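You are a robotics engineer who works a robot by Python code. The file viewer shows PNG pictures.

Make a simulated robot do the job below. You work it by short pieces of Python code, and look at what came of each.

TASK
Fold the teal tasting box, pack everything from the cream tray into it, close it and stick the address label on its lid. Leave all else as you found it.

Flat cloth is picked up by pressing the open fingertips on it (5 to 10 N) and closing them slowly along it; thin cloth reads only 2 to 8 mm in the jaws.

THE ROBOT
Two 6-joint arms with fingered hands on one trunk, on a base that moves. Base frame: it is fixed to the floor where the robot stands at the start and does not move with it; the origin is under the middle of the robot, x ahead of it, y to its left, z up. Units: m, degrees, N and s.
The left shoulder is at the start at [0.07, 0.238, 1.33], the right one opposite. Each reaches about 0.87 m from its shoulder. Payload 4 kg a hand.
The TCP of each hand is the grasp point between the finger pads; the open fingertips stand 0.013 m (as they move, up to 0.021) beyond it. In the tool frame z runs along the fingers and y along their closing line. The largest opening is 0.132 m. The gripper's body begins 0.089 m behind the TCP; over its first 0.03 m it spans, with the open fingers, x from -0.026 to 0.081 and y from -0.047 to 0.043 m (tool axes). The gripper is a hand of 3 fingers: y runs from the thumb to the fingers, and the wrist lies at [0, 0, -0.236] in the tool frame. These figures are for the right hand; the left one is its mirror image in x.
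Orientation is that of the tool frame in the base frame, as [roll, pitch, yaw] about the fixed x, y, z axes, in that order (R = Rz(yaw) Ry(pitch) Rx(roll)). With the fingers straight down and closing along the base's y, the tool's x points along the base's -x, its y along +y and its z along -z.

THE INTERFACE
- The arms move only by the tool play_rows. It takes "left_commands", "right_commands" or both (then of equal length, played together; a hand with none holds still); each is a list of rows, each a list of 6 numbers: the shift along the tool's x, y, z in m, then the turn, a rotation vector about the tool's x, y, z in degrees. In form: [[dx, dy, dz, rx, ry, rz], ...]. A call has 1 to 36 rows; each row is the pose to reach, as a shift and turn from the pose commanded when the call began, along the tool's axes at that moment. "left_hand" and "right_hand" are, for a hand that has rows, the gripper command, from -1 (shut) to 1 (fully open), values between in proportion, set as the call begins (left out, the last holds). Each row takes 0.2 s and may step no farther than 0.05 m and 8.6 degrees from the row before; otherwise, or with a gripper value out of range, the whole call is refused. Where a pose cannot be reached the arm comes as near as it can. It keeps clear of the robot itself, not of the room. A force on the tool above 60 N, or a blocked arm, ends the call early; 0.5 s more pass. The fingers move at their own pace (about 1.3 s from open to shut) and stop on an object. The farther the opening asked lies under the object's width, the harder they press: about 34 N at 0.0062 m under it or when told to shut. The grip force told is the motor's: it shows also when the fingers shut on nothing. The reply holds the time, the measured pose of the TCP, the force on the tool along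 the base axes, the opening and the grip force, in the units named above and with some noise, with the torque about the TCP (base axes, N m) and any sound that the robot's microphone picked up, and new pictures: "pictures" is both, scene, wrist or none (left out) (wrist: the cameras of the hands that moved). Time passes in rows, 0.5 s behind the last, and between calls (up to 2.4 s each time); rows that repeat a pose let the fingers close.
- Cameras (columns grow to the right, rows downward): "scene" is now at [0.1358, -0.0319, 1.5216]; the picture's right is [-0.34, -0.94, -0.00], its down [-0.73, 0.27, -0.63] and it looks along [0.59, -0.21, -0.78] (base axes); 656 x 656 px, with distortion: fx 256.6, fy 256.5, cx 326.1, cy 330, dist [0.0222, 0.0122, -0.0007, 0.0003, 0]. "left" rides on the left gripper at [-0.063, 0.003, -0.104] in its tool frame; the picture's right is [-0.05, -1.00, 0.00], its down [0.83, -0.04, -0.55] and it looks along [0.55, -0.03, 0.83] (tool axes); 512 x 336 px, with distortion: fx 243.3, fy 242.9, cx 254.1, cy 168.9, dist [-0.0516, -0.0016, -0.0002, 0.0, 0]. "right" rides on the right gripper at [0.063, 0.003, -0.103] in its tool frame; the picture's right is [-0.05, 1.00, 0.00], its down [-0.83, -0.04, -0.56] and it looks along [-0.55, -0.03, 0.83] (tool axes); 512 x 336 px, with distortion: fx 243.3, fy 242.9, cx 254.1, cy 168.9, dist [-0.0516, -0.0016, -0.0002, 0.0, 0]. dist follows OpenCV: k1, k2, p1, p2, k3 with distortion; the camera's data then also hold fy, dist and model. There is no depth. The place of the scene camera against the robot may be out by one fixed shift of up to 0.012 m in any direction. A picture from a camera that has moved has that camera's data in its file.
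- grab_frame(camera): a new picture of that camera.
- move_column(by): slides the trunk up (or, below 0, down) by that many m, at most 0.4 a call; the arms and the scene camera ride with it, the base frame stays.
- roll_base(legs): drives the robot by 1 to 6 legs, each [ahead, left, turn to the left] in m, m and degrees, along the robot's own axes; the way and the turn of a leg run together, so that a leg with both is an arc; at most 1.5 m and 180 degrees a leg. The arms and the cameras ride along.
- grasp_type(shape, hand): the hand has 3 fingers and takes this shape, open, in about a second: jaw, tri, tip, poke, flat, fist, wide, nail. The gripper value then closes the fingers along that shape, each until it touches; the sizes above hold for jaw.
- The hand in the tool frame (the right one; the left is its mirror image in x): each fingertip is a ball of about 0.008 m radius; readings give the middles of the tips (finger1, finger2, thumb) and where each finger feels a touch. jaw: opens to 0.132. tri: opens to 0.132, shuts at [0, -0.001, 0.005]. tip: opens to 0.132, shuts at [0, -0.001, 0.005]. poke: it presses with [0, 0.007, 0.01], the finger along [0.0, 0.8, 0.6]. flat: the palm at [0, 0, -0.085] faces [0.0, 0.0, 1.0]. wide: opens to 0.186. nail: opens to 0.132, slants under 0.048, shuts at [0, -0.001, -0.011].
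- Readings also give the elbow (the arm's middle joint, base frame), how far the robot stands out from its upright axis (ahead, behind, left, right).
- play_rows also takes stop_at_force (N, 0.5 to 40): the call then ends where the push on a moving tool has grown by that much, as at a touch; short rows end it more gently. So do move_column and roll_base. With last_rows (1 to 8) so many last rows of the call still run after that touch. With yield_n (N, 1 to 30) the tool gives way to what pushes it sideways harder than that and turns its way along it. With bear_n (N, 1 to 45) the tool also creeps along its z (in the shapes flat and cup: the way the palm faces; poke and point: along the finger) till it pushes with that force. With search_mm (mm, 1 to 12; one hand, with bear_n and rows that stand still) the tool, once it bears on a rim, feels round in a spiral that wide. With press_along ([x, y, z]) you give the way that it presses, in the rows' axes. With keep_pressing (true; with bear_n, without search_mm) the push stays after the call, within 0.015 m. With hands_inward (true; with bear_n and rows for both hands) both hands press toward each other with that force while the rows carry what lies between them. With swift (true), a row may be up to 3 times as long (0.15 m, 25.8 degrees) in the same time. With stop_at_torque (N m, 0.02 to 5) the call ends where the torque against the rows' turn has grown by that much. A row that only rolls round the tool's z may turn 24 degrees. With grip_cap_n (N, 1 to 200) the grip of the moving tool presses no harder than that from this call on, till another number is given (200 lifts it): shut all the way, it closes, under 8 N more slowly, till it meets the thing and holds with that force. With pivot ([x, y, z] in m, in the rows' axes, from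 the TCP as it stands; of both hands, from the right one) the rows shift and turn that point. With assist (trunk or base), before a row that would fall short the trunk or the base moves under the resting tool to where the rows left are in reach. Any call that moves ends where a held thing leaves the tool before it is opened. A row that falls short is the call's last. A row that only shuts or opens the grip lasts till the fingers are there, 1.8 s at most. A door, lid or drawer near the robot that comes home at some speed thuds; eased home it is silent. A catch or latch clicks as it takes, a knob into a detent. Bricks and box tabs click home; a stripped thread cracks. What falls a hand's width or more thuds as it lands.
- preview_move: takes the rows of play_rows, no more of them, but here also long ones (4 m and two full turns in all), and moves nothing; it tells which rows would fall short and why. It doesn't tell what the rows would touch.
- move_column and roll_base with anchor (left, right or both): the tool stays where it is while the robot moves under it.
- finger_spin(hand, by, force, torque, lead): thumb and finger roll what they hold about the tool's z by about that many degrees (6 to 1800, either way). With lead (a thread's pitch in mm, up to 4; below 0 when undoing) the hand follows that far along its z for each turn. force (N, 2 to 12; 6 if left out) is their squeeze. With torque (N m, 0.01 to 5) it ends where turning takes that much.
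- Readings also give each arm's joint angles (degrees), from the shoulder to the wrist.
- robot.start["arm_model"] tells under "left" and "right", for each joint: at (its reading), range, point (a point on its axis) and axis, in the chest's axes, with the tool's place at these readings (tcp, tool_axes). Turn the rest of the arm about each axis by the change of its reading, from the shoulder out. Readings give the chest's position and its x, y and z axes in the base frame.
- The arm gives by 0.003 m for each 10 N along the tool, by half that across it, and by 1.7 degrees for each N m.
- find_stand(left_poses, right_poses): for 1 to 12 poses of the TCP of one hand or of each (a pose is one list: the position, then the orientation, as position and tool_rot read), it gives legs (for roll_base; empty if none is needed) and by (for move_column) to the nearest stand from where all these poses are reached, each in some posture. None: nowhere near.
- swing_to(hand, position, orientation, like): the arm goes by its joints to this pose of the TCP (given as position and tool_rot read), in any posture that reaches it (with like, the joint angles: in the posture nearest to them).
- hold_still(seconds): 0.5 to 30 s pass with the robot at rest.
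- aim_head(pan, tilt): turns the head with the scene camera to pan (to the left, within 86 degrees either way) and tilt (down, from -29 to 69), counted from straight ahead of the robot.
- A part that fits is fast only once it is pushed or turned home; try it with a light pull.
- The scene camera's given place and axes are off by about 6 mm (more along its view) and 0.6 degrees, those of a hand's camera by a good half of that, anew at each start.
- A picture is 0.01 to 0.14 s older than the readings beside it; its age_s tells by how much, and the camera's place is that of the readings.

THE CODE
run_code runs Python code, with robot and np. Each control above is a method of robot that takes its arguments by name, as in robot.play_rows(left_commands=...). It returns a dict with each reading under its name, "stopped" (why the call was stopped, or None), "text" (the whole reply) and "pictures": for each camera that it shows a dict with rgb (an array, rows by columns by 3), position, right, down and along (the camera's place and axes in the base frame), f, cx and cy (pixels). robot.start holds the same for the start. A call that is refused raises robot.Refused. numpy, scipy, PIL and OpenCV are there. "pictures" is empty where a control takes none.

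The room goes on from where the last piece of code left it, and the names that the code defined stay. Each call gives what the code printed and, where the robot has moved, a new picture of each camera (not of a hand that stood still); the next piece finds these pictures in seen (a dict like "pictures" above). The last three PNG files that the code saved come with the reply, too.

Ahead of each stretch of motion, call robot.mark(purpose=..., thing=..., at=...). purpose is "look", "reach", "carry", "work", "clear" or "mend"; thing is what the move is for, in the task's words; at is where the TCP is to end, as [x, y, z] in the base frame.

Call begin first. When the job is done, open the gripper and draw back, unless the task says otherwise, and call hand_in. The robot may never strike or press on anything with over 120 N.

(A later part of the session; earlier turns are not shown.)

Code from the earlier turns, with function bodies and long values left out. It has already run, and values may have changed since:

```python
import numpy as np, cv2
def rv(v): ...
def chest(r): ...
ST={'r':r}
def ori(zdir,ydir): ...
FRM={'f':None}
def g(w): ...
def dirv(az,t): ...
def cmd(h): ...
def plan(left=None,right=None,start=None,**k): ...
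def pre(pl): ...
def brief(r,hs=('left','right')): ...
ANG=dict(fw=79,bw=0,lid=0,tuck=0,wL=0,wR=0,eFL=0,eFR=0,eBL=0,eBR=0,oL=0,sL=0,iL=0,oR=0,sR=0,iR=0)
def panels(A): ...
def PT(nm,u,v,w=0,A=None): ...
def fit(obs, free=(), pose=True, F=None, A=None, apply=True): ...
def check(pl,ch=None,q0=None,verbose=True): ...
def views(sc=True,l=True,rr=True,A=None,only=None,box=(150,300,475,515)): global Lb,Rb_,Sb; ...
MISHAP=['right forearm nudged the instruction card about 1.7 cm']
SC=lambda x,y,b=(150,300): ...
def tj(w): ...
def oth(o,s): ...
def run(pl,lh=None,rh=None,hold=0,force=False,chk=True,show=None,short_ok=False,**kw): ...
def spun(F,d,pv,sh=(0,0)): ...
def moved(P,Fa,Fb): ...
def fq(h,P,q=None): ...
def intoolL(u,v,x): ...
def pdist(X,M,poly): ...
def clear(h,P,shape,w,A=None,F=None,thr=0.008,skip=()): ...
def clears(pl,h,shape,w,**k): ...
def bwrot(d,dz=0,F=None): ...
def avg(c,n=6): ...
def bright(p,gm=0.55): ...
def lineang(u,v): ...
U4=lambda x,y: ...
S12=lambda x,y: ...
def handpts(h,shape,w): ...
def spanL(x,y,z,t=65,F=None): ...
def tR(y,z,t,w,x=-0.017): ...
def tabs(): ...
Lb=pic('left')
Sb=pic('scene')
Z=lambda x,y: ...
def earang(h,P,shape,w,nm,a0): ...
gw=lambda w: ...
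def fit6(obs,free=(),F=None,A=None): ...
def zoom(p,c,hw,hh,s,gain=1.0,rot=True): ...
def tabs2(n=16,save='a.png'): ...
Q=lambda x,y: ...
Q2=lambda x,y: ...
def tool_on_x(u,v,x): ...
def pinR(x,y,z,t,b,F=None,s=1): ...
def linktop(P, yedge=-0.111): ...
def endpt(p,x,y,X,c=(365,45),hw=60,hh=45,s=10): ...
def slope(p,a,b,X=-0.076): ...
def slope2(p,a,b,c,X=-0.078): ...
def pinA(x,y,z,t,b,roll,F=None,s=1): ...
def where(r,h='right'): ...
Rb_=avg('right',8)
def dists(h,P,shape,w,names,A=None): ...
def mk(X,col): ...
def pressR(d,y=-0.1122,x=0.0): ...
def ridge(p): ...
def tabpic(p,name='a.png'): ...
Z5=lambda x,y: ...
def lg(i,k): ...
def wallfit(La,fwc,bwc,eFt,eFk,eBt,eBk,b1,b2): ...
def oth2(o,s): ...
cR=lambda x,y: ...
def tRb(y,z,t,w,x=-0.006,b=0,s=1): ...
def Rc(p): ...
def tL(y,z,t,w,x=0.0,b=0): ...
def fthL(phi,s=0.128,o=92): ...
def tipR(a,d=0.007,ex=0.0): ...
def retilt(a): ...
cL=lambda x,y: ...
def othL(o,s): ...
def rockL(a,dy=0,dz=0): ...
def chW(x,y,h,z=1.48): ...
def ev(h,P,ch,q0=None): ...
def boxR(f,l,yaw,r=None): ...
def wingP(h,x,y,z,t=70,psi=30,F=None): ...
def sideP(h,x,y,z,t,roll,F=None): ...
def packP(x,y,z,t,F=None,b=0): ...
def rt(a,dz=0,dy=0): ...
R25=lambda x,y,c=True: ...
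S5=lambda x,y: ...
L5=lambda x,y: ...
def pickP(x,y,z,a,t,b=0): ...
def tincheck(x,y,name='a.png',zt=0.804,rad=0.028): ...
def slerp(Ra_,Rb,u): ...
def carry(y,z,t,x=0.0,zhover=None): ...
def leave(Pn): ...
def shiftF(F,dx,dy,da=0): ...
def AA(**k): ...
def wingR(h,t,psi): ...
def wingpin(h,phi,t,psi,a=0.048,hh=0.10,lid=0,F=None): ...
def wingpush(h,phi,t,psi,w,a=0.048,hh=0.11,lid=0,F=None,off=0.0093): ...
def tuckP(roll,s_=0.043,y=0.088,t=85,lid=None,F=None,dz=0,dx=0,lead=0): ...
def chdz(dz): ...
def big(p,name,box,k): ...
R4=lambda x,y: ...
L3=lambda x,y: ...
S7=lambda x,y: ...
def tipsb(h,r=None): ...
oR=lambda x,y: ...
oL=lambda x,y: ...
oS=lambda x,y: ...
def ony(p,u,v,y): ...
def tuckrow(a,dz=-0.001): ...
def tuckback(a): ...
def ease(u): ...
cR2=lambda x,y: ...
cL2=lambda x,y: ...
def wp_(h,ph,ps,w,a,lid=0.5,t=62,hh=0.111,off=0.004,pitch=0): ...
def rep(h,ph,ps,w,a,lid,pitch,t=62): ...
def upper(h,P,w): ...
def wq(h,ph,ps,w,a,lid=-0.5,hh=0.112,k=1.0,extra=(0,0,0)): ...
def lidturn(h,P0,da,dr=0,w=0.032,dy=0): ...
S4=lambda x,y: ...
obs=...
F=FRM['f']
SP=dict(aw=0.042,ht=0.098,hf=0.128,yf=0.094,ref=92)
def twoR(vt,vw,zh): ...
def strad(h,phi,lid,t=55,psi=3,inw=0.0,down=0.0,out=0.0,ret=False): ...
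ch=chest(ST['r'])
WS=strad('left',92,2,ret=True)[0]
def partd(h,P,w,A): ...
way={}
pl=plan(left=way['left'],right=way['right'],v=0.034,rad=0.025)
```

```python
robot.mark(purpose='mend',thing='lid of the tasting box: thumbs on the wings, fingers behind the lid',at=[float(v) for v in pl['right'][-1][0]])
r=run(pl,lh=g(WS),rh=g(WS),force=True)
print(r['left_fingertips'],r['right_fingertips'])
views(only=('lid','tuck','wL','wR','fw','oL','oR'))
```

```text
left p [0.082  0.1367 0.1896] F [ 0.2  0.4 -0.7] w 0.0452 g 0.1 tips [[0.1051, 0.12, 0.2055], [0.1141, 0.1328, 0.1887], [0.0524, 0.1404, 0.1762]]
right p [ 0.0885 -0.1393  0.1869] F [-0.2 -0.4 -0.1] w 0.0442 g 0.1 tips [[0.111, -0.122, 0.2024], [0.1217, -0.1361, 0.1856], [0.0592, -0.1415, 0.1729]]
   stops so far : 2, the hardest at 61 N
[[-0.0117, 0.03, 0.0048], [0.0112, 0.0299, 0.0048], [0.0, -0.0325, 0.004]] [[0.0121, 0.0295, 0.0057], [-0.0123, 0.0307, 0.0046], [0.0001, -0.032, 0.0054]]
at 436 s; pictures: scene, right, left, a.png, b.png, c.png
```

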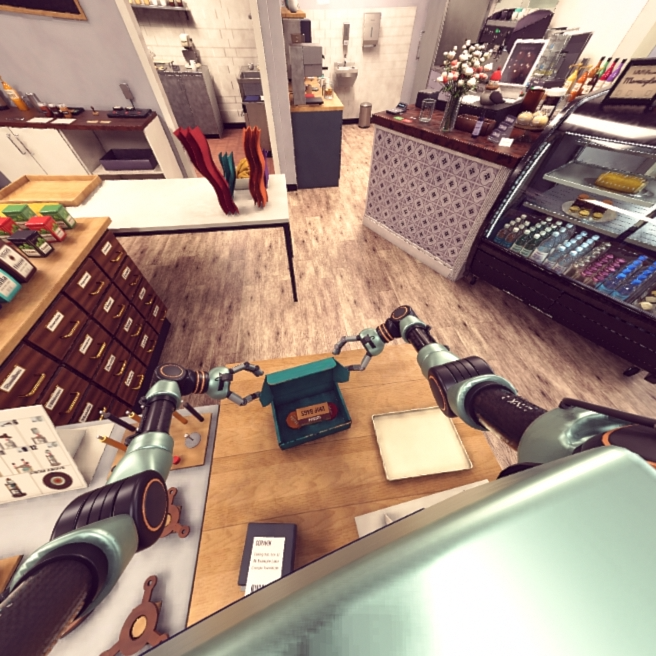

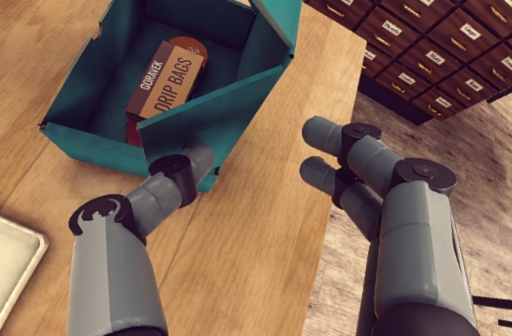

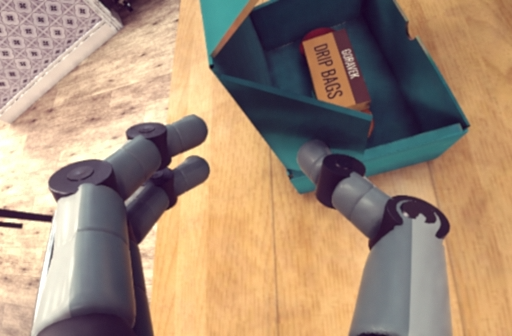

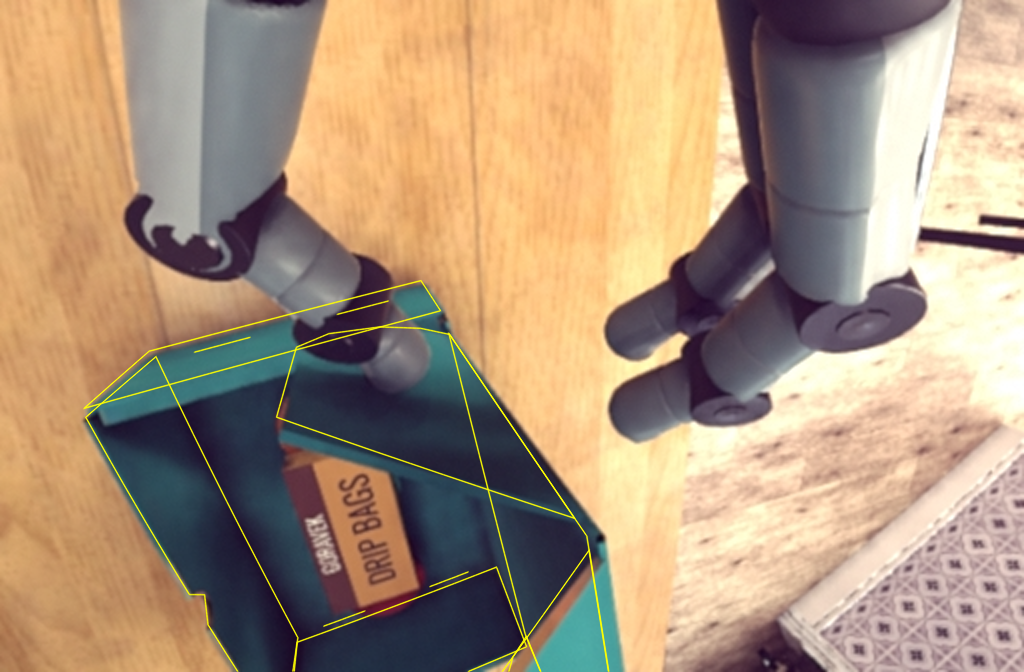

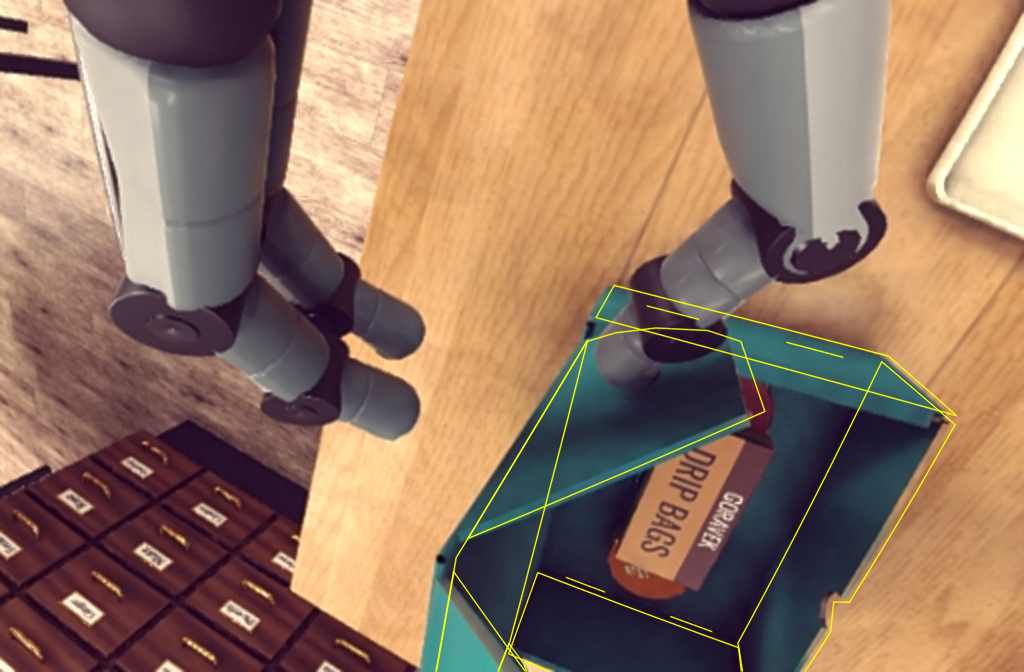

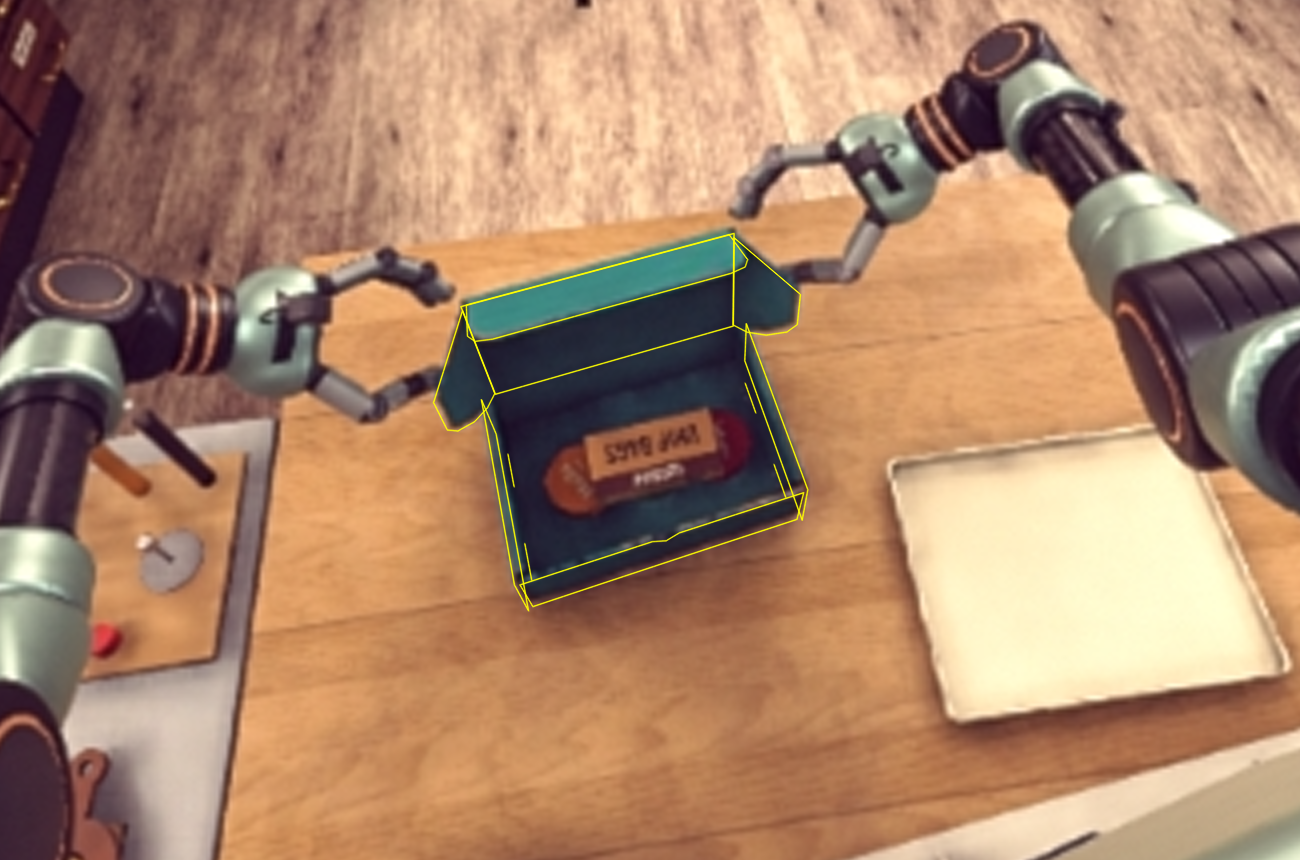

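```python
FRM['f']=shiftF(FRM['f'],0.0015,0,0);F=FRM['f']
seq=[(56,1.5,0.0),(66,1.5,0.001),(77,1.5,0.002),(87,2.5,0.003),(91,6,0.003),(92,11,0.003),(92,15,0.003)]
tp=lambda lid:(np.interp(lid,[2,15,30,45,62],[55,58,60,62,62]),np.interp(lid,[2,15,30,45,62],[5,5,7,10,14]))
pl={h:[strad(h,ph,lid,*tp(lid),inw=iw) for ph,lid,iw in seq] for h in('left','right')}
check(pl)
robot.mark(purpose='work',thing='lid of the tasting box: wings in, lid down',at=[float(v) for v in strad('right',92,56,*tp(56))[0]])
r=run(pl,force=True)
print(r['left_fingertips'],r['right_fingertips'])
A=AA(lid=14,wL=92,wR=92)
views(A=A,only=('lid','tuck','wL','wR','fw','oL','oR'))
```

```text
left 7 rows ikerr 0.000 card 0.339 rods 0.115 q [ 21.  -1.   0.  53.  60. -78. -50.] j2margin 9 j4min 39 |j5|max 60 |j6| 78-79 |j7|max 50
right 7 rows ikerr 0.000 card 0.126 rods 0.434 q [ 18.  17.   0.  52.  77. -82. -55.] j2margin 26 j4min 37 |j5|max 77 |j6| 82-85 |j7|max 55
left p [0.0405 0.1072 0.1819] F [-0.4  1.6  0.6] w 0.0457 g 0.1 tips [[0.0597, 0.0902, 0.2037], [0.0718, 0.1017, 0.1876], [0.0142, 0.111, 0.1627]]
   touch [[0.0533, 0.0902, 0.2022], None, [0.0103, 0.1008, 0.1593]]
right p [ 0.0416 -0.1079  0.1832] F [ 0.7 -0.9  1.6] w 0.0442 g 0.1 tips [[0.0616, -0.0898, 0.2056], [0.0741, -0.1031, 0.1887], [0.016, -0.1115, 0.1646]]
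   touch [[0.0536, -0.0914, 0.2039], None, [0.0111, -0.1011, 0.161]]
   stops so far : 2, the hardest at 61 N
[[-0.0119, 0.031, 0.0052], [0.0112, 0.0299, 0.0048], [0.0, -0.0325, 0.004]] [[0.0125, 0.0322, 0.006], [-0.0123, 0.0307, 0.0046], [0.0001, -0.0316, 0.0039]]
at 438 s; pictures: scene, right, left, a.png, b.png, c.png
```

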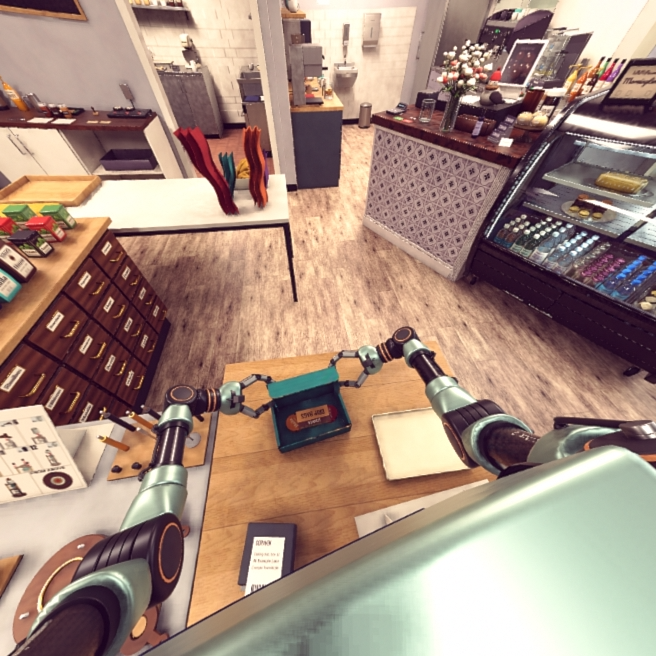

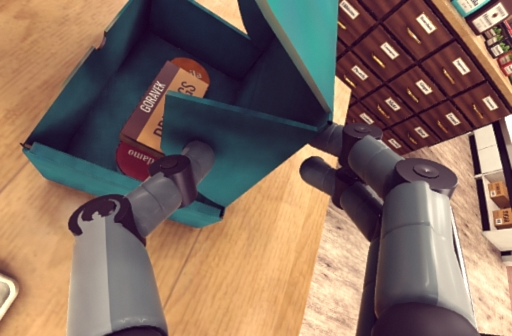

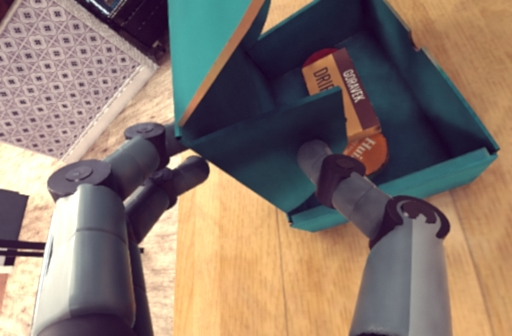

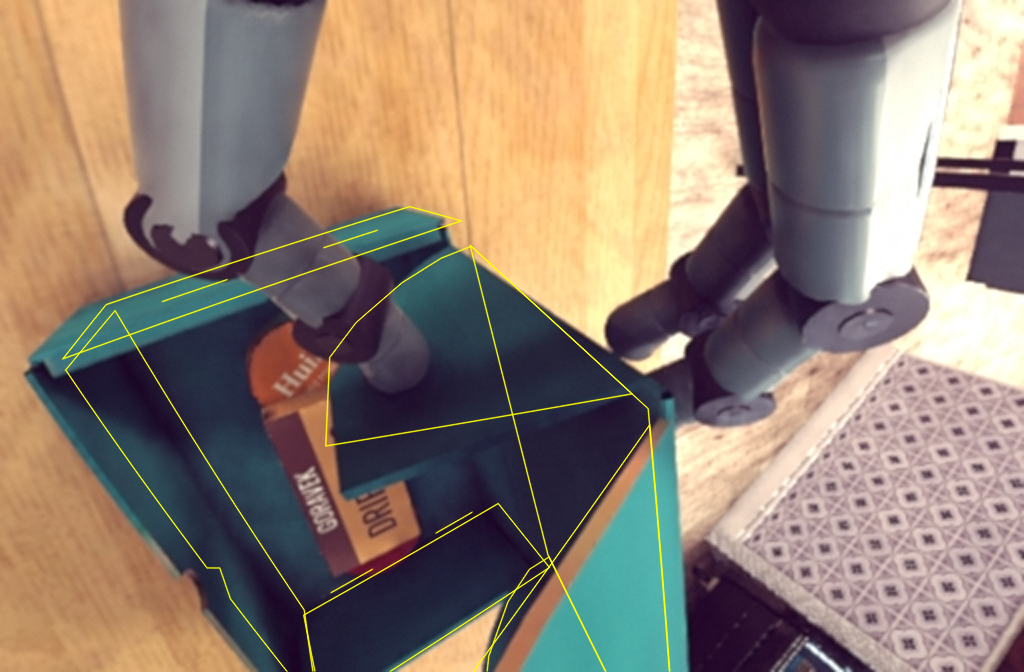

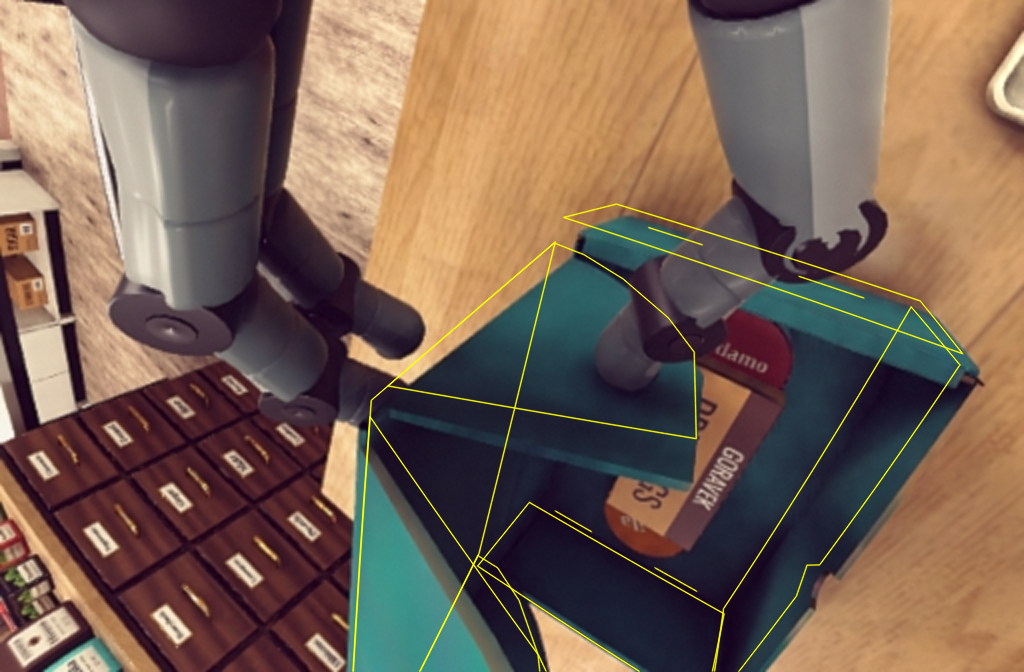

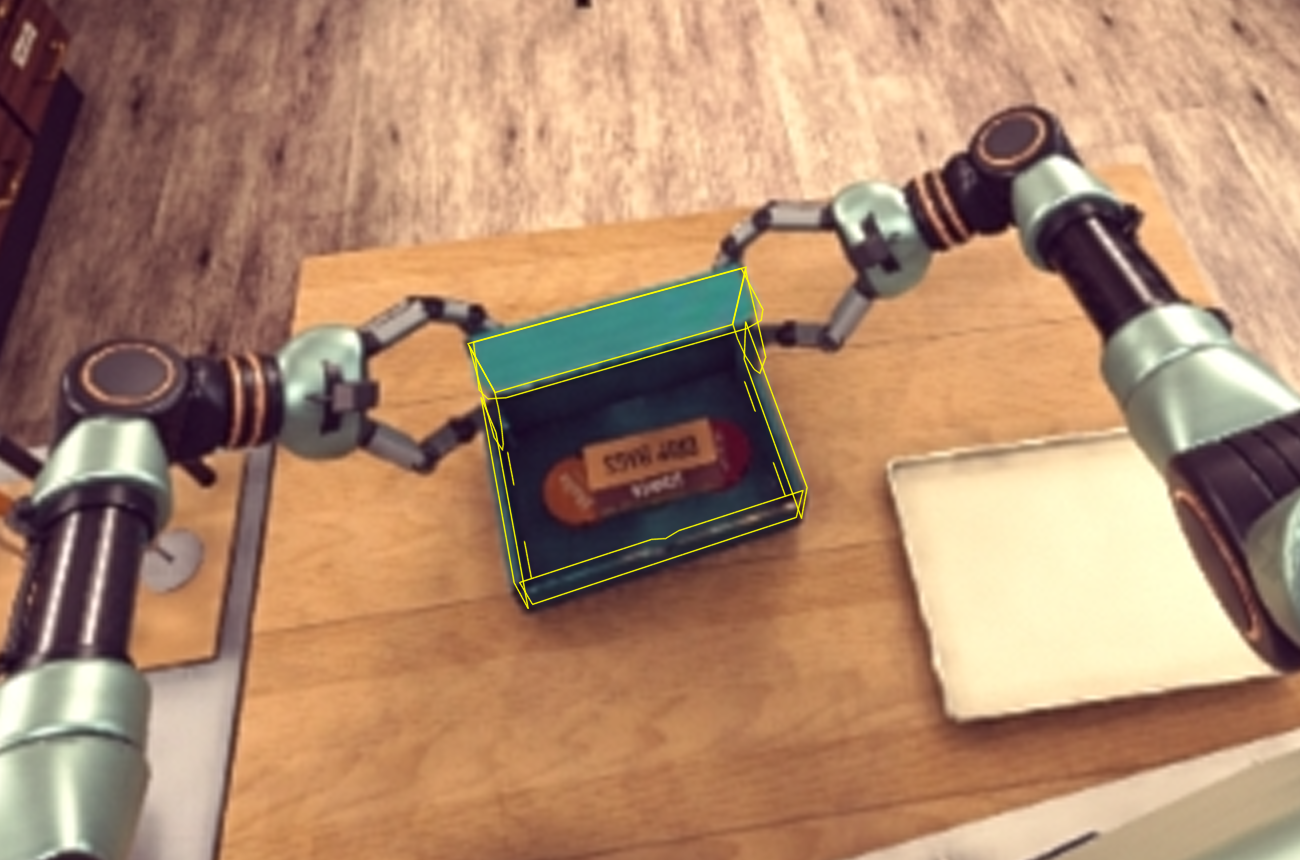

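```python
A=AA(lid=9,wL=100,wR=100)
obs=[(Lb,cL2(28,372),'fw',(.074,-.115)),(Lb,cL2(197,585),'fw',(.065,0)),(Lb,cL2(343,495),'wL',(.0625,-.118)),(Lb,cL2(667,402),'lid',(.149,.107)),(Lb,cL2(455,248),'lid',(0,.107)),
     (Rb_,cR2(983,383),'fw',(.074,.115)),(Rb_,cR2(816,585),'fw',(.065,0)),(Rb_,cR2(693,486),'wR',(.0625,.118)),(Rb_,cR2(362,422),'lid',(.149,-.107)),(Rb_,cR2(574,255),'lid',(0,-.107))]
T6,A2=fit6(obs,free=('wL','wR','lid'),A=A)
Fn=fit(obs,free=('wL','wR','lid'),A=A,apply=False)
```

```text
shift [-0.0112  0.0033 -0.0011] rot [ 0.1 -0.7 -0.6] {'wL': np.float64(101.8), 'wR': np.float64(94.5), 'lid': np.float64(9.0)} res [1.9 3.5 2.2 3.5 2.1 3.9 2.1 2.2 1.1 2. ]
corner z [np.float64(-0.0022), np.float64(-0.0004), np.float64(-0.0019), np.float64(-0.0001)]
shift [-0.0116  0.003 ] dyaw -0.7 {'wL': np.float64(101.9), 'wR': np.float64(94.5), 'lid': np.float64(9.9)} res px [2.1 2.1 2.4 3.6 2.1 4.7 1.7 2.3 1.5 1.9] W [0.5069 0.0087] 8.7
at 438 s; pictures: none, as the robot has not moved
```

```python
Fold=FRM['f'];pl={'left':[],'right':[]}
seq=[(17,0.1),(21,0.25),(26,0.4),(31,0.55),(36,0.7),(41,0.8),(46,0.9),(50,1),(53,1),(54,1)]
for lid,u in seq:
    FRM['f']=shiftF(Fold,-0.006*u,0.002*u,-0.3*u)
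    for h in pl: pl[h].append(strad(h,92,lid,*tp(lid),inw=0.003))
F=FRM['f'];check(pl)
r=run(pl,force=True)
print(r['left_fingertips'],r['right_fingertips'])
A=AA(lid=53,wL=98,wR=96)
views(A=A,only=('lid','tuck','wL','wR','fw','oL','oR'))
```

```text
left 10 rows ikerr 0.000 card 0.328 rods 0.126 q [  12.    1.    0.   46.   79.  -72. -104.] j2margin 8 j4min 46 |j5|max 79 |j6| 72-77 |j7|max 104
right 10 rows ikerr 0.000 card 0.087 rods 0.435 q [  10.   17.    0.   43.   94.  -79. -109.] j2margin 26 j4min 43 |j5|max 94 |j6| 78-82 |j7|max 109
left p [-0.0158  0.1086  0.1346] F [-0.4  2.5 -0.1] w 0.0454 g 0.1 tips [[-0.0171, 0.0931, 0.1623], [0.0051, 0.0997, 0.1576], [-0.0253, 0.1133, 0.1036]]
   touch [[-0.0212, 0.0931, 0.1577], None, [-0.0267, 0.1044, 0.1007]]
right p [-0.0166 -0.1074  0.135 ] F [ 1.2 -1.2  2. ] w 0.0396 g 1.2 tips [[-0.0167, -0.0906, 0.1637], [0.0032, -0.1001, 0.1532], [-0.025, -0.1117, 0.1082]]
   touch [[-0.0204, -0.0916, 0.1586], None, [-0.0281, -0.1005, 0.1037]]
   stops so far : 2, the hardest at 61 N
[[-0.0124, 0.0289, 0.0047], [0.0112, 0.0299, 0.0048], [0.0, -0.0325, 0.004]] [[0.0121, 0.0304, 0.0059], [-0.0117, 0.0248, 0.0048], [0.0, -0.0282, 0.0032]]
at 440 s; pictures: scene, right, left, a.png, b.png, c.png
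```

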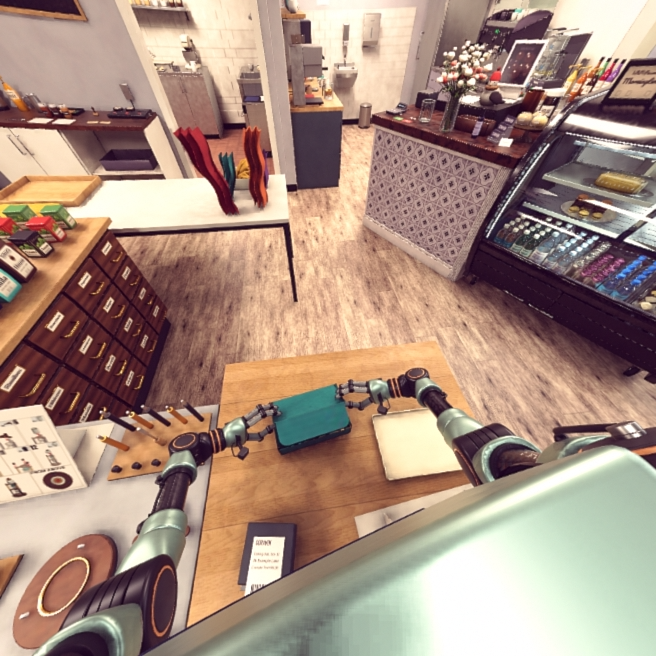

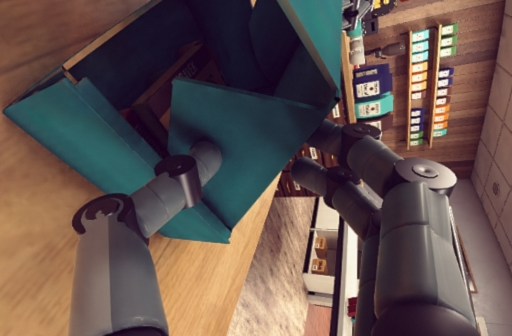

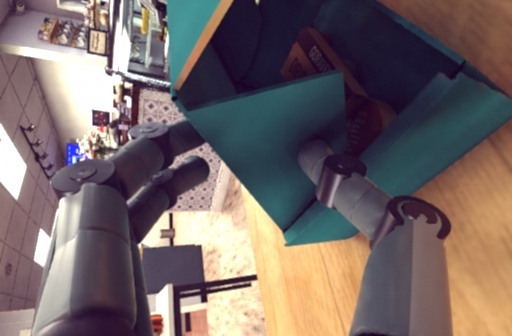

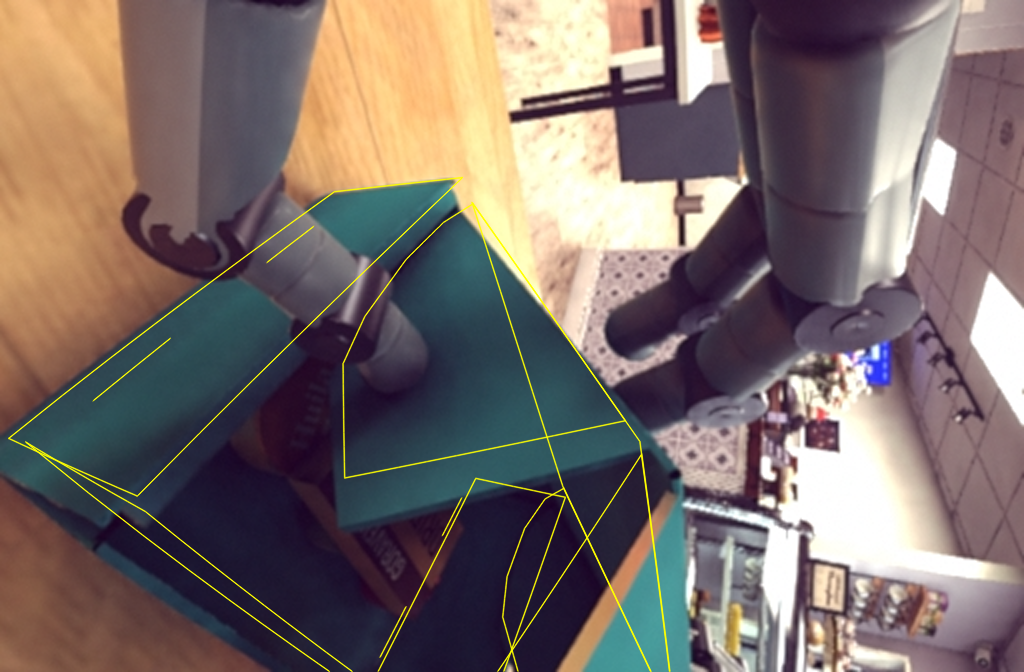

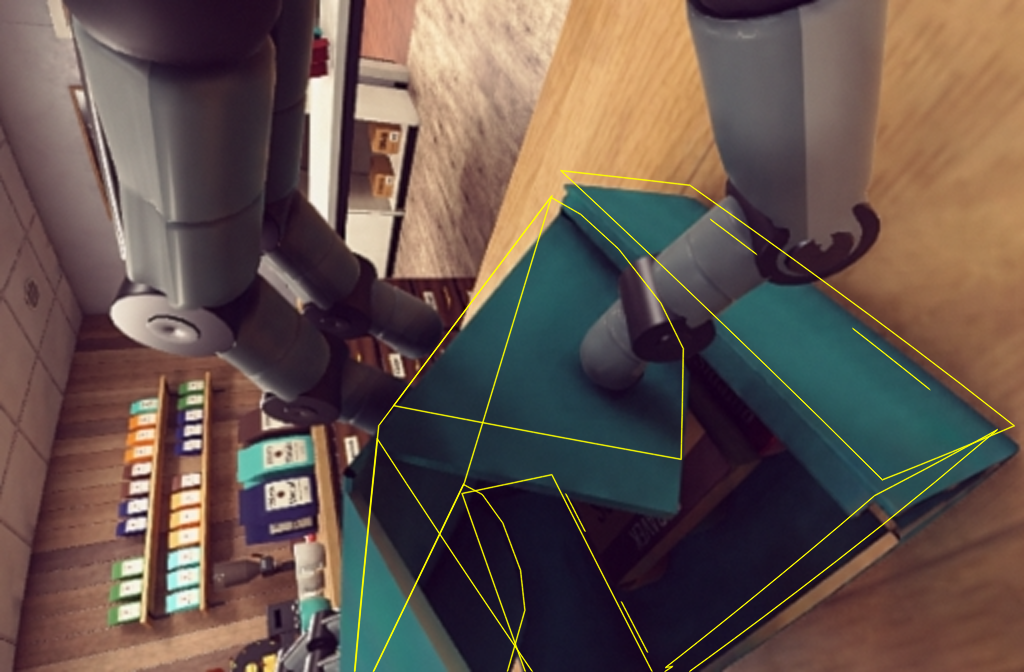

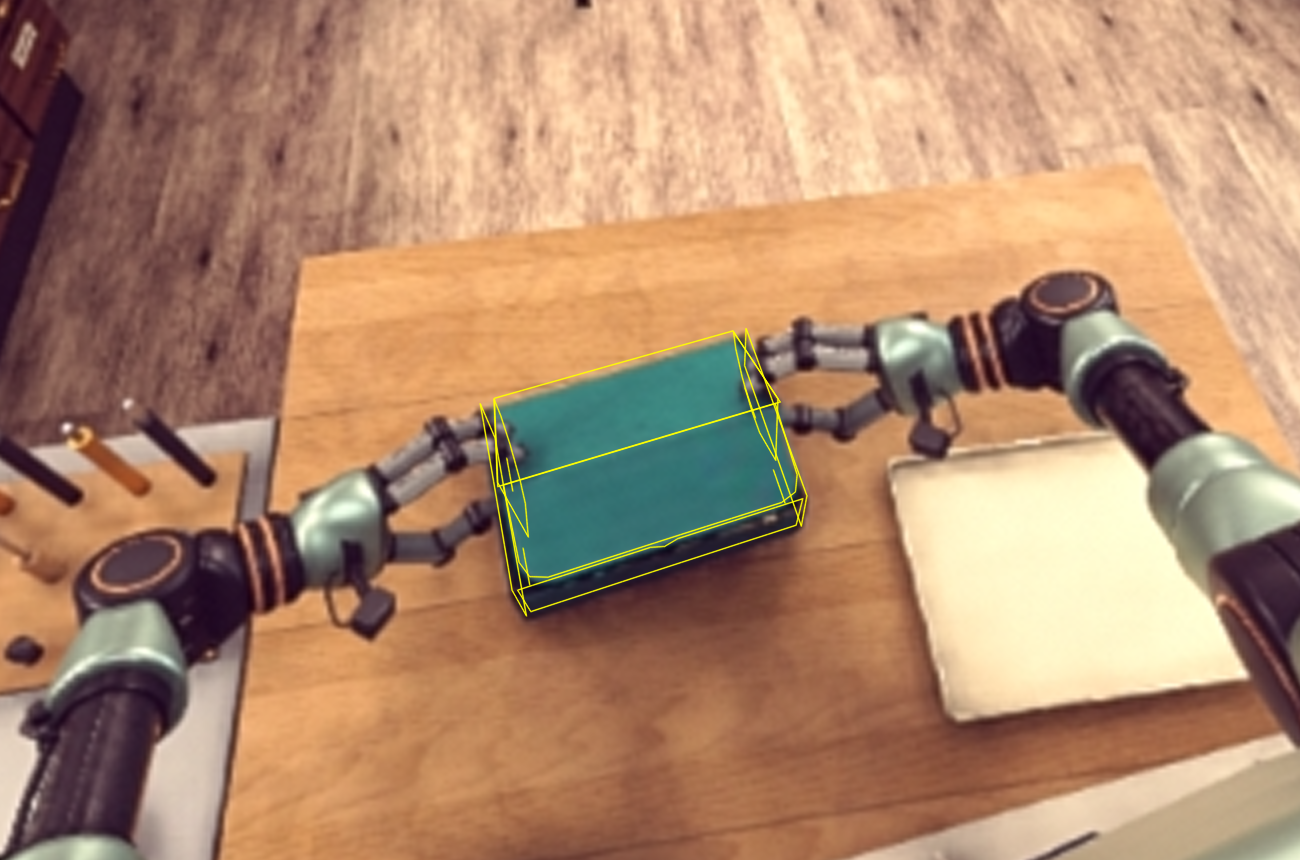

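```python
A=AA(lid=50,wL=98,wR=96)
obs=[(Lb,cL2(97,548),'fw',(.074,-.115)),(Lb,cL2(456,182),'oL',(.076,-.078)),(Lb,cL2(338,528),'wL',(.0625,-.118)),(Lb,cL2(678,473),'lid',(.149,.107)),(Lb,cL2(470,210),'lid',(0,.107)),
     (Rb_,cR2(897,535),'fw',(.074,.115)),(Rb_,cR2(565,186),'oR',(.076,.078)),(Rb_,cR2(678,513),'wR',(.0625,.118)),(Rb_,cR2(348,473),'lid',(.149,-.107)),(Rb_,cR2(1017,447),'oR',(0,-.078)),
     (Sb,S4(540,573),'tuck',(.068,.092)),(Sb,S4(785,500),'tuck',(.068,-.092)),(Sb,S4(527,617),'base',(-.077,.119))]
print(PT('oL',.076,-.078),PT('oR',.076,.078),PT('oR',0,-.078))
T6,A2=fit6(obs,free=('wL','wR','lid','tuck'),A=A)
Fn=fit(obs,free=('wL','wR','lid','tuck'),A=A,apply=True);F=FRM['f']
brief(ST['r'])
for h in('left','right'):
    M=np.linalg.inv(panels(ANG)['lid'][0]);print(h,[np.round((M@np.r_[F.inv(x),1])[:3],4) for x in tipsb(h)])
views(only=('lid','tuck','wL','wR','fw','oL','oR','sL','sR'))
```

```text
[0.078 0.119 0.079] [ 0.078 -0.119  0.079] [-0.078 -0.119  0.003]
shift [-0.0077  0.0042 -0.001 ] rot [ 0.5 -1.8  0.3] {'wL': np.float64(99.1), 'wR': np.float64(96.3), 'lid': np.float64(49.5), 'tuck': np.float64(37.6)} res [2.8 3.2 6.2 3.9 0.8 2.8 5.2 5.4 1.8 3.3 1.8 2.2 1.7]
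corner z [np.float64(-0.0044), np.float64(0.0003), np.float64(-0.0022), np.float64(0.0025)]
shift [-0.0101  0.0029] dyaw 0.3 {'wL': np.float64(99.8), 'wR': np.float64(96.3), 'lid': np.float64(50.8), 'tuck': np.float64(39.6)} res px [3.6 1.3 5.8 7.3 3.2 4.4 4.8 6.2 2.  6.3 2.  2.  2.2] W [0.5021 0.0099] 9.4
left p [-0.005   0.1058  0.1346] F [-0.4  2.5 -0.1] w 0.0454 g 0.1 tips [[-0.0064, 0.0903, 0.1623], [0.0158, 0.0968, 0.1576], [-0.0145, 0.1106, 0.1036]]
   touch [[-0.0105, 0.0903, 0.1577], None, [-0.0159, 0.1016, 0.1007]]
right p [-0.0071 -0.1102  0.135 ] F [ 1.2 -1.2  2. ] w 0.0396 g 1.2 tips [[-0.0072, -0.0934, 0.1637], [0.0127, -0.1031, 0.1532], [-0.0155, -0.1145, 0.1082]]
   touch [[-0.0109, -0.0944, 0.1586], None, [-0.0186, -0.1033, 0.1037]]
   stops so far : 2, the hardest at 61 N
left [array([ 0.1208,  0.0903, -0.0068]), array([ 0.101 ,  0.0968, -0.018 ]), array([0.0877, 0.1106, 0.0424])]
right [array([ 0.1222, -0.0934, -0.0073]), array([ 0.1004, -0.1031, -0.0127]), array([ 0.0916, -0.1145,  0.0396])]
at 440 s; pictures: a.png, b.png, c.png
```

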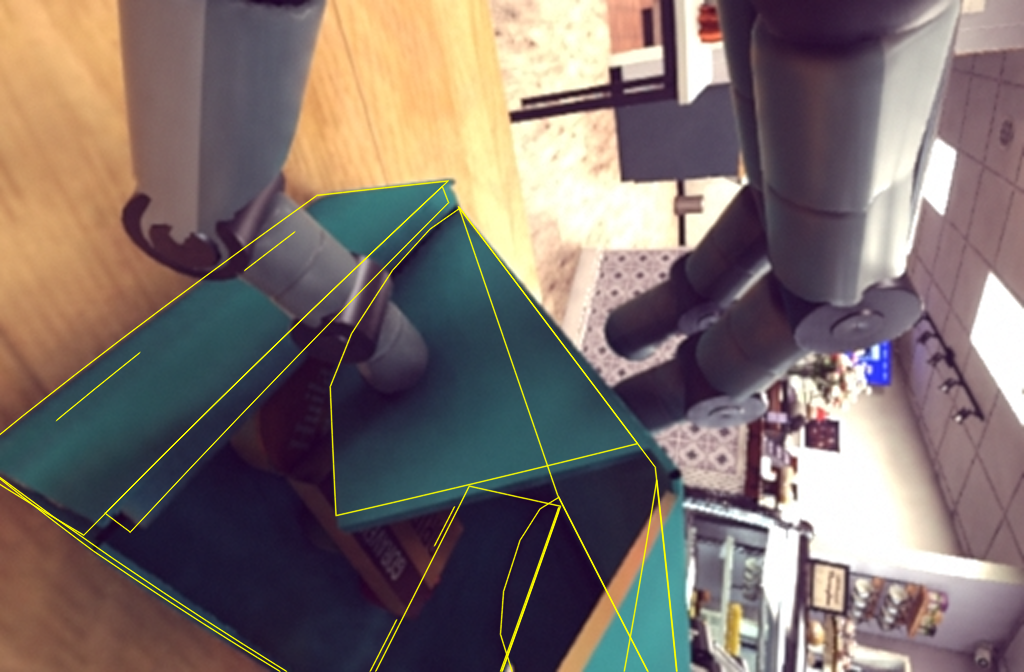

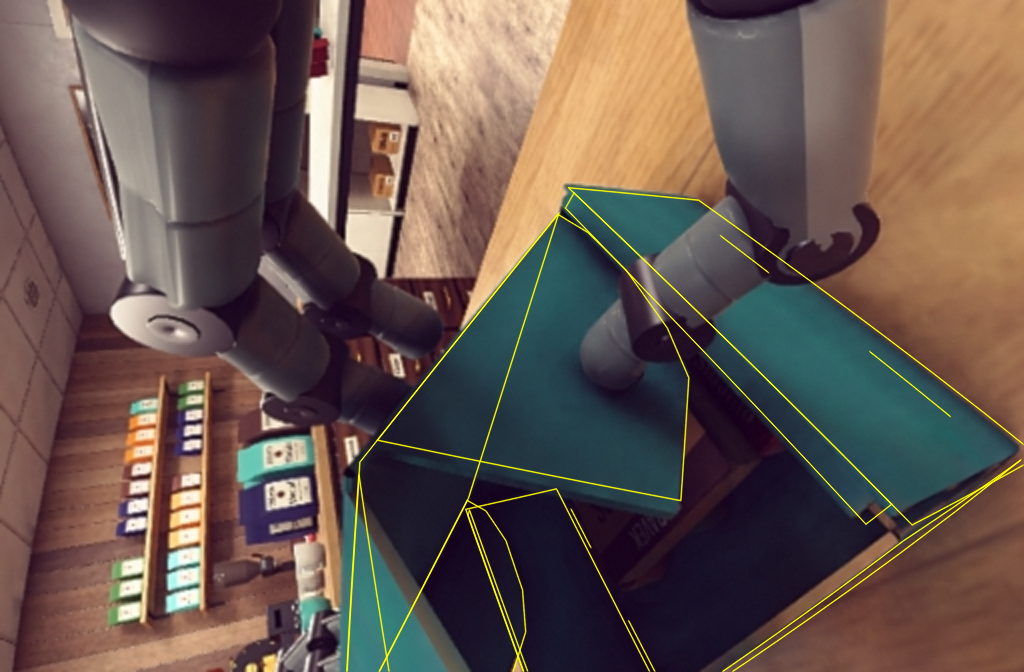

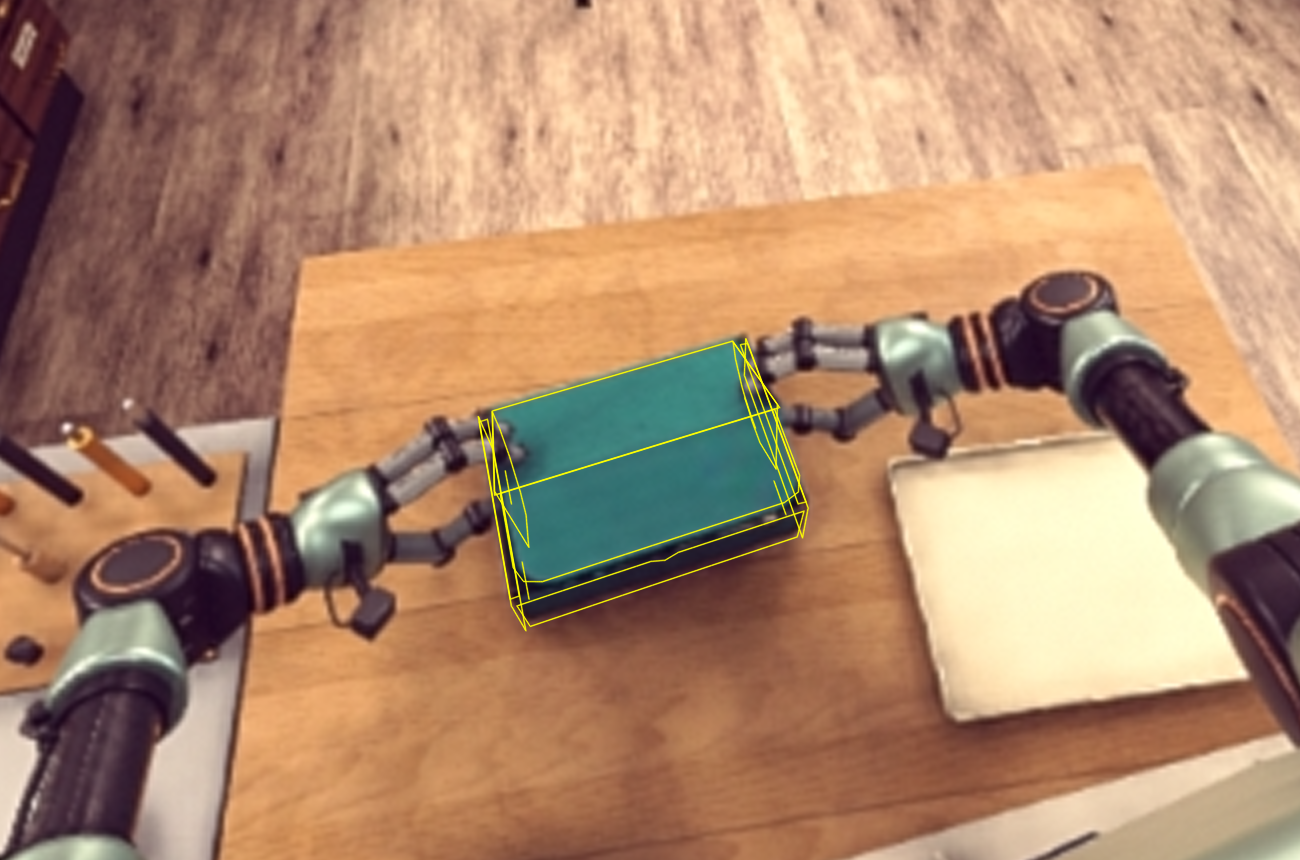

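```python
ANG.update(tuck=56,lid=51.5)
from scipy.optimize import brentq
TK=dict(s=0.040,w=0.058,t=28,y=0.0,ref=107)
def tkR(b,t=None): return rv([0,-b,0])@ori(dirv(90,t or TK['t']),[1,0,0])
def tk_tips(w): return np.array([0,-(w/2+0.0085),0.0042]),np.array([-0.012,w/2+0.008,0.005])
def thumbX(tau,lid,s=None): return PT('tuck',s or TK['s'],TK['y'],-0.0088,AA(lid=lid,tuck=tau))
def tkb(lid):
    tt,ff=tk_tips(TK['w']);Mi=np.linalg.inv(panels(AA(lid=lid))['lid'][0])
    return brentq(lambda b:(Mi@np.r_[thumbX(TK['ref'],lid)+tkR(b)@(ff-tt),1])[2]+0.009,-50,60)
def tuckR(tau,lid,up=0.0,s=None,db=0,dx=0):
    F=FRM['f'];R=tkR(tkb(lid)+db);tt,ff=tk_tips(TK['w'])
    return F.p(thumbX(tau,lid,s)-R@tt+np.array([dx,0,up])),F.R@R
def partd(h,P,w,A,names=('lid','tuck','wL','wR','sL','sR','oL','oR','fw')):
    H,N_=handpts(h,'jaw',w);X=np.array([FRM['f'].inv(P[0]+P[1]@v) for v in H[:,:3]]);o=[];Pn=panels(A)
    for nm in names:
        d=pdist(X,*Pn[nm])-H[:,3]
        for pre_ in('f1','f2','th','cam','palm'):
            m=np.array([k.startswith(pre_) for k in N_]);i=np.where(m)[0][d[m].argmin()]
            if d[i]<0.012: o.append('%s-%s %.0f'%(nm,N_[i],d[i]*1000))
    return ', '.join(o)
ch=chest(ST['r'])
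for tau,lid in((56,52),(75,52),(90,52),(107,52),(107,60),(107,66),(107,72),(107,76)):
    P=tuckR(tau,lid);q,e,cd,j2=ev('right',P,ch,[10,5,0,60,20,-70,0]);A=AA(lid=lid,tuck=tau,wL=88,wR=88)
    f2=np.linalg.inv(panels(A)['lid'][0])@np.r_[F.inv(P[0]+P[1]@tk_tips(TK['w'])[1]),1]
    print(tau,lid,'b %.0f'%tkb(lid),F.inv(P[0]),'f2',f2[:3].round(3),'tip',PT('tuck',.068,0,0,A).round(4),'e%.3f card %.3f j2 %.1f'%(e,cd,j2),q.round(0),partd('right',P,TK['w'],A))
```

```text
56 52 b 6 [-0.0373 -0.002   0.1785] f2 [ 0.122 -0.01  -0.022] tip [-0.0988  0.      0.1549] e0.000 card 0.055 j2 0.1 [ -4.  -9.   0.  98.  19. -87.  -0.] tuck-th0t -1
75 52 b 6 [-0.0344 -0.002   0.1654] f2 [ 0.111 -0.01  -0.013] tip [-0.0894  0.      0.1345] e0.000 card 0.053 j2 0.6 [ -4.  -9.   0.  95.  19. -85.  -1.] lid-f20t 5, tuck-th0t -1
90 52 b 6 [-0.0291 -0.002   0.1561] f2 [ 0.101 -0.01  -0.01 ] tip [-0.0775  0.      0.1213] e0.000 card 0.052 j2 1.1 [ -3.  -8.   0.  92.  20. -83.  -1.] lid-f10t 9, lid-f20t 1, tuck-th0t -1
107 52 b 6 [-0.0204 -0.002   0.1476] f2 [ 0.089 -0.01  -0.009] tip [-0.0604  0.      0.1107] e0.000 card 0.052 j2 1.6 [ -1.  -8.   0.  89.  20. -82.  -1.] lid-f10t 8, lid-f20t 0, tuck-th0t -1
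107 60 b 14 [-0.0293 -0.002   0.133 ] f2 [ 0.089 -0.01  -0.009] tip [-0.0638  0.      0.0909] e0.000 card 0.047 j2 0.9 [ -7.  -9.   0.  92.  21. -72.  -7.] lid-f10t 8, lid-f20t 0, tuck-th0t -1
107 66 b 20 [-0.0346 -0.002   0.1214] f2 [ 0.089 -0.01  -0.009] tip [-0.0644  0.      0.0759] e0.000 card 0.041 j2 0.7 [-11.  -9.   0.  92.  22. -63. -13.] lid-f10t 8, lid-f20t 0, tuck-th0t -1
107 72 b 26 [-0.0386 -0.002   0.1092] f2 [ 0.089 -0.01  -0.009] tip [-0.0636  0.      0.0609] e0.000 card 0.032 j2 0.7 [-14.  -9.   0.  91.  25. -55. -19.] lid-f10t 8, lid-f20t 0, tuck-th0t -1, fw-th0 8
107 76 b 30 [-0.0406 -0.002   0.1009] f2 [ 0.089 -0.01  -0.009] tip [-0.0621  0.      0.051 ] e0.000 card 0.024 j2 0.8 [-16.  -9.   0.  89.  28. -49. -24.] lid-f10t 8, lid-f20t 0, tuck-th0t -1, fw-th0 -0
at 440 s; pictures: none, as the robot has not moved
```

```python
TK.update(t=33,y=-0.004)
Pe=tuckR(56,52,up=0.012);p0,R0=cmd('right');b=F.inv(p0);print(b,F.inv(Pe[0]))
wp=[(F.p(b+[0.0,-0.024,0.004]),slerp(R0,Pe[1],0.04)),(F.p([-0.012,-0.145,0.185]),slerp(R0,Pe[1],0.3)),(F.p([-0.028,-0.105,0.222]),slerp(R0,Pe[1],0.62)),(F.p([-0.036,-0.03,0.212]),slerp(R0,Pe[1],0.93)),Pe]
pl=plan(right=wp,v=0.034,rad=0.02)
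check(pl);clears(pl,'right','jaw',TK['w'],A=AA(wR=88),thr=0.012);print(pre(pl))
```

```text
[-0.0054 -0.1098  0.1346] [-0.0374 -0.0063  0.1908]
right 11 rows ikerr 0.000 card 0.051 rods 0.359 q [ -5.  -5.   0.  99.  28. -87.   0.] j2margin 4 j4min 45 |j5|max 95 |j6| 68-88 |j7|max 105
  row 1 lid-f10t 10, wR-f10t 10
  row 11 tuck-th0t 10
[]
at 440 s; pictures: scene
```

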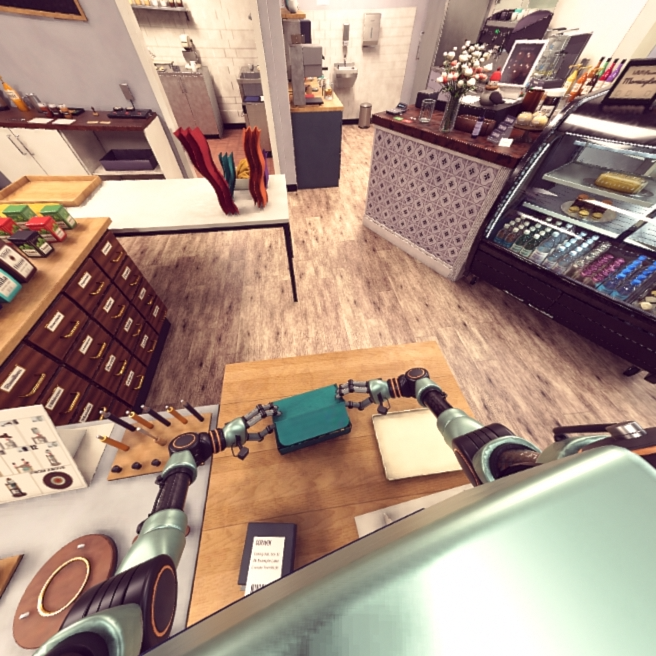

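```python
robot.mark(purpose='reach',thing='tuck flap of the tasting box',at=[float(v) for v in Pe[0]])
r=run(pl,rh=g(TK['w']),force=True,show=('left','right'))
views(A=AA(wR=88),only=('lid','tuck','wL','wR','fw','oL','oR','sL','sR'))
```

```text
left p [-0.0047  0.1058  0.1347] F [0.9 0.1 2.2] w 0.0458 g 0.0 tips [[-0.0054, 0.0897, 0.1632], [0.0161, 0.0969, 0.1577], [-0.0142, 0.1105, 0.1037]]
   touch [[-0.0098, 0.0898, 0.1596], None, [-0.0179, 0.101, 0.0979]]
right p [-0.037  -0.0066  0.1914] F [ 0.1 -0.2  0. ] w 0.0574 g 0.0 tips [[-0.0003, 0.006, 0.199], [0.0011, -0.0138, 0.1851], [-0.0746, -0.0048, 0.1837]]
   stops so far : 2, the hardest at 61 N
at 444 s; pictures: scene, right, a.png, b.png, c.png
```

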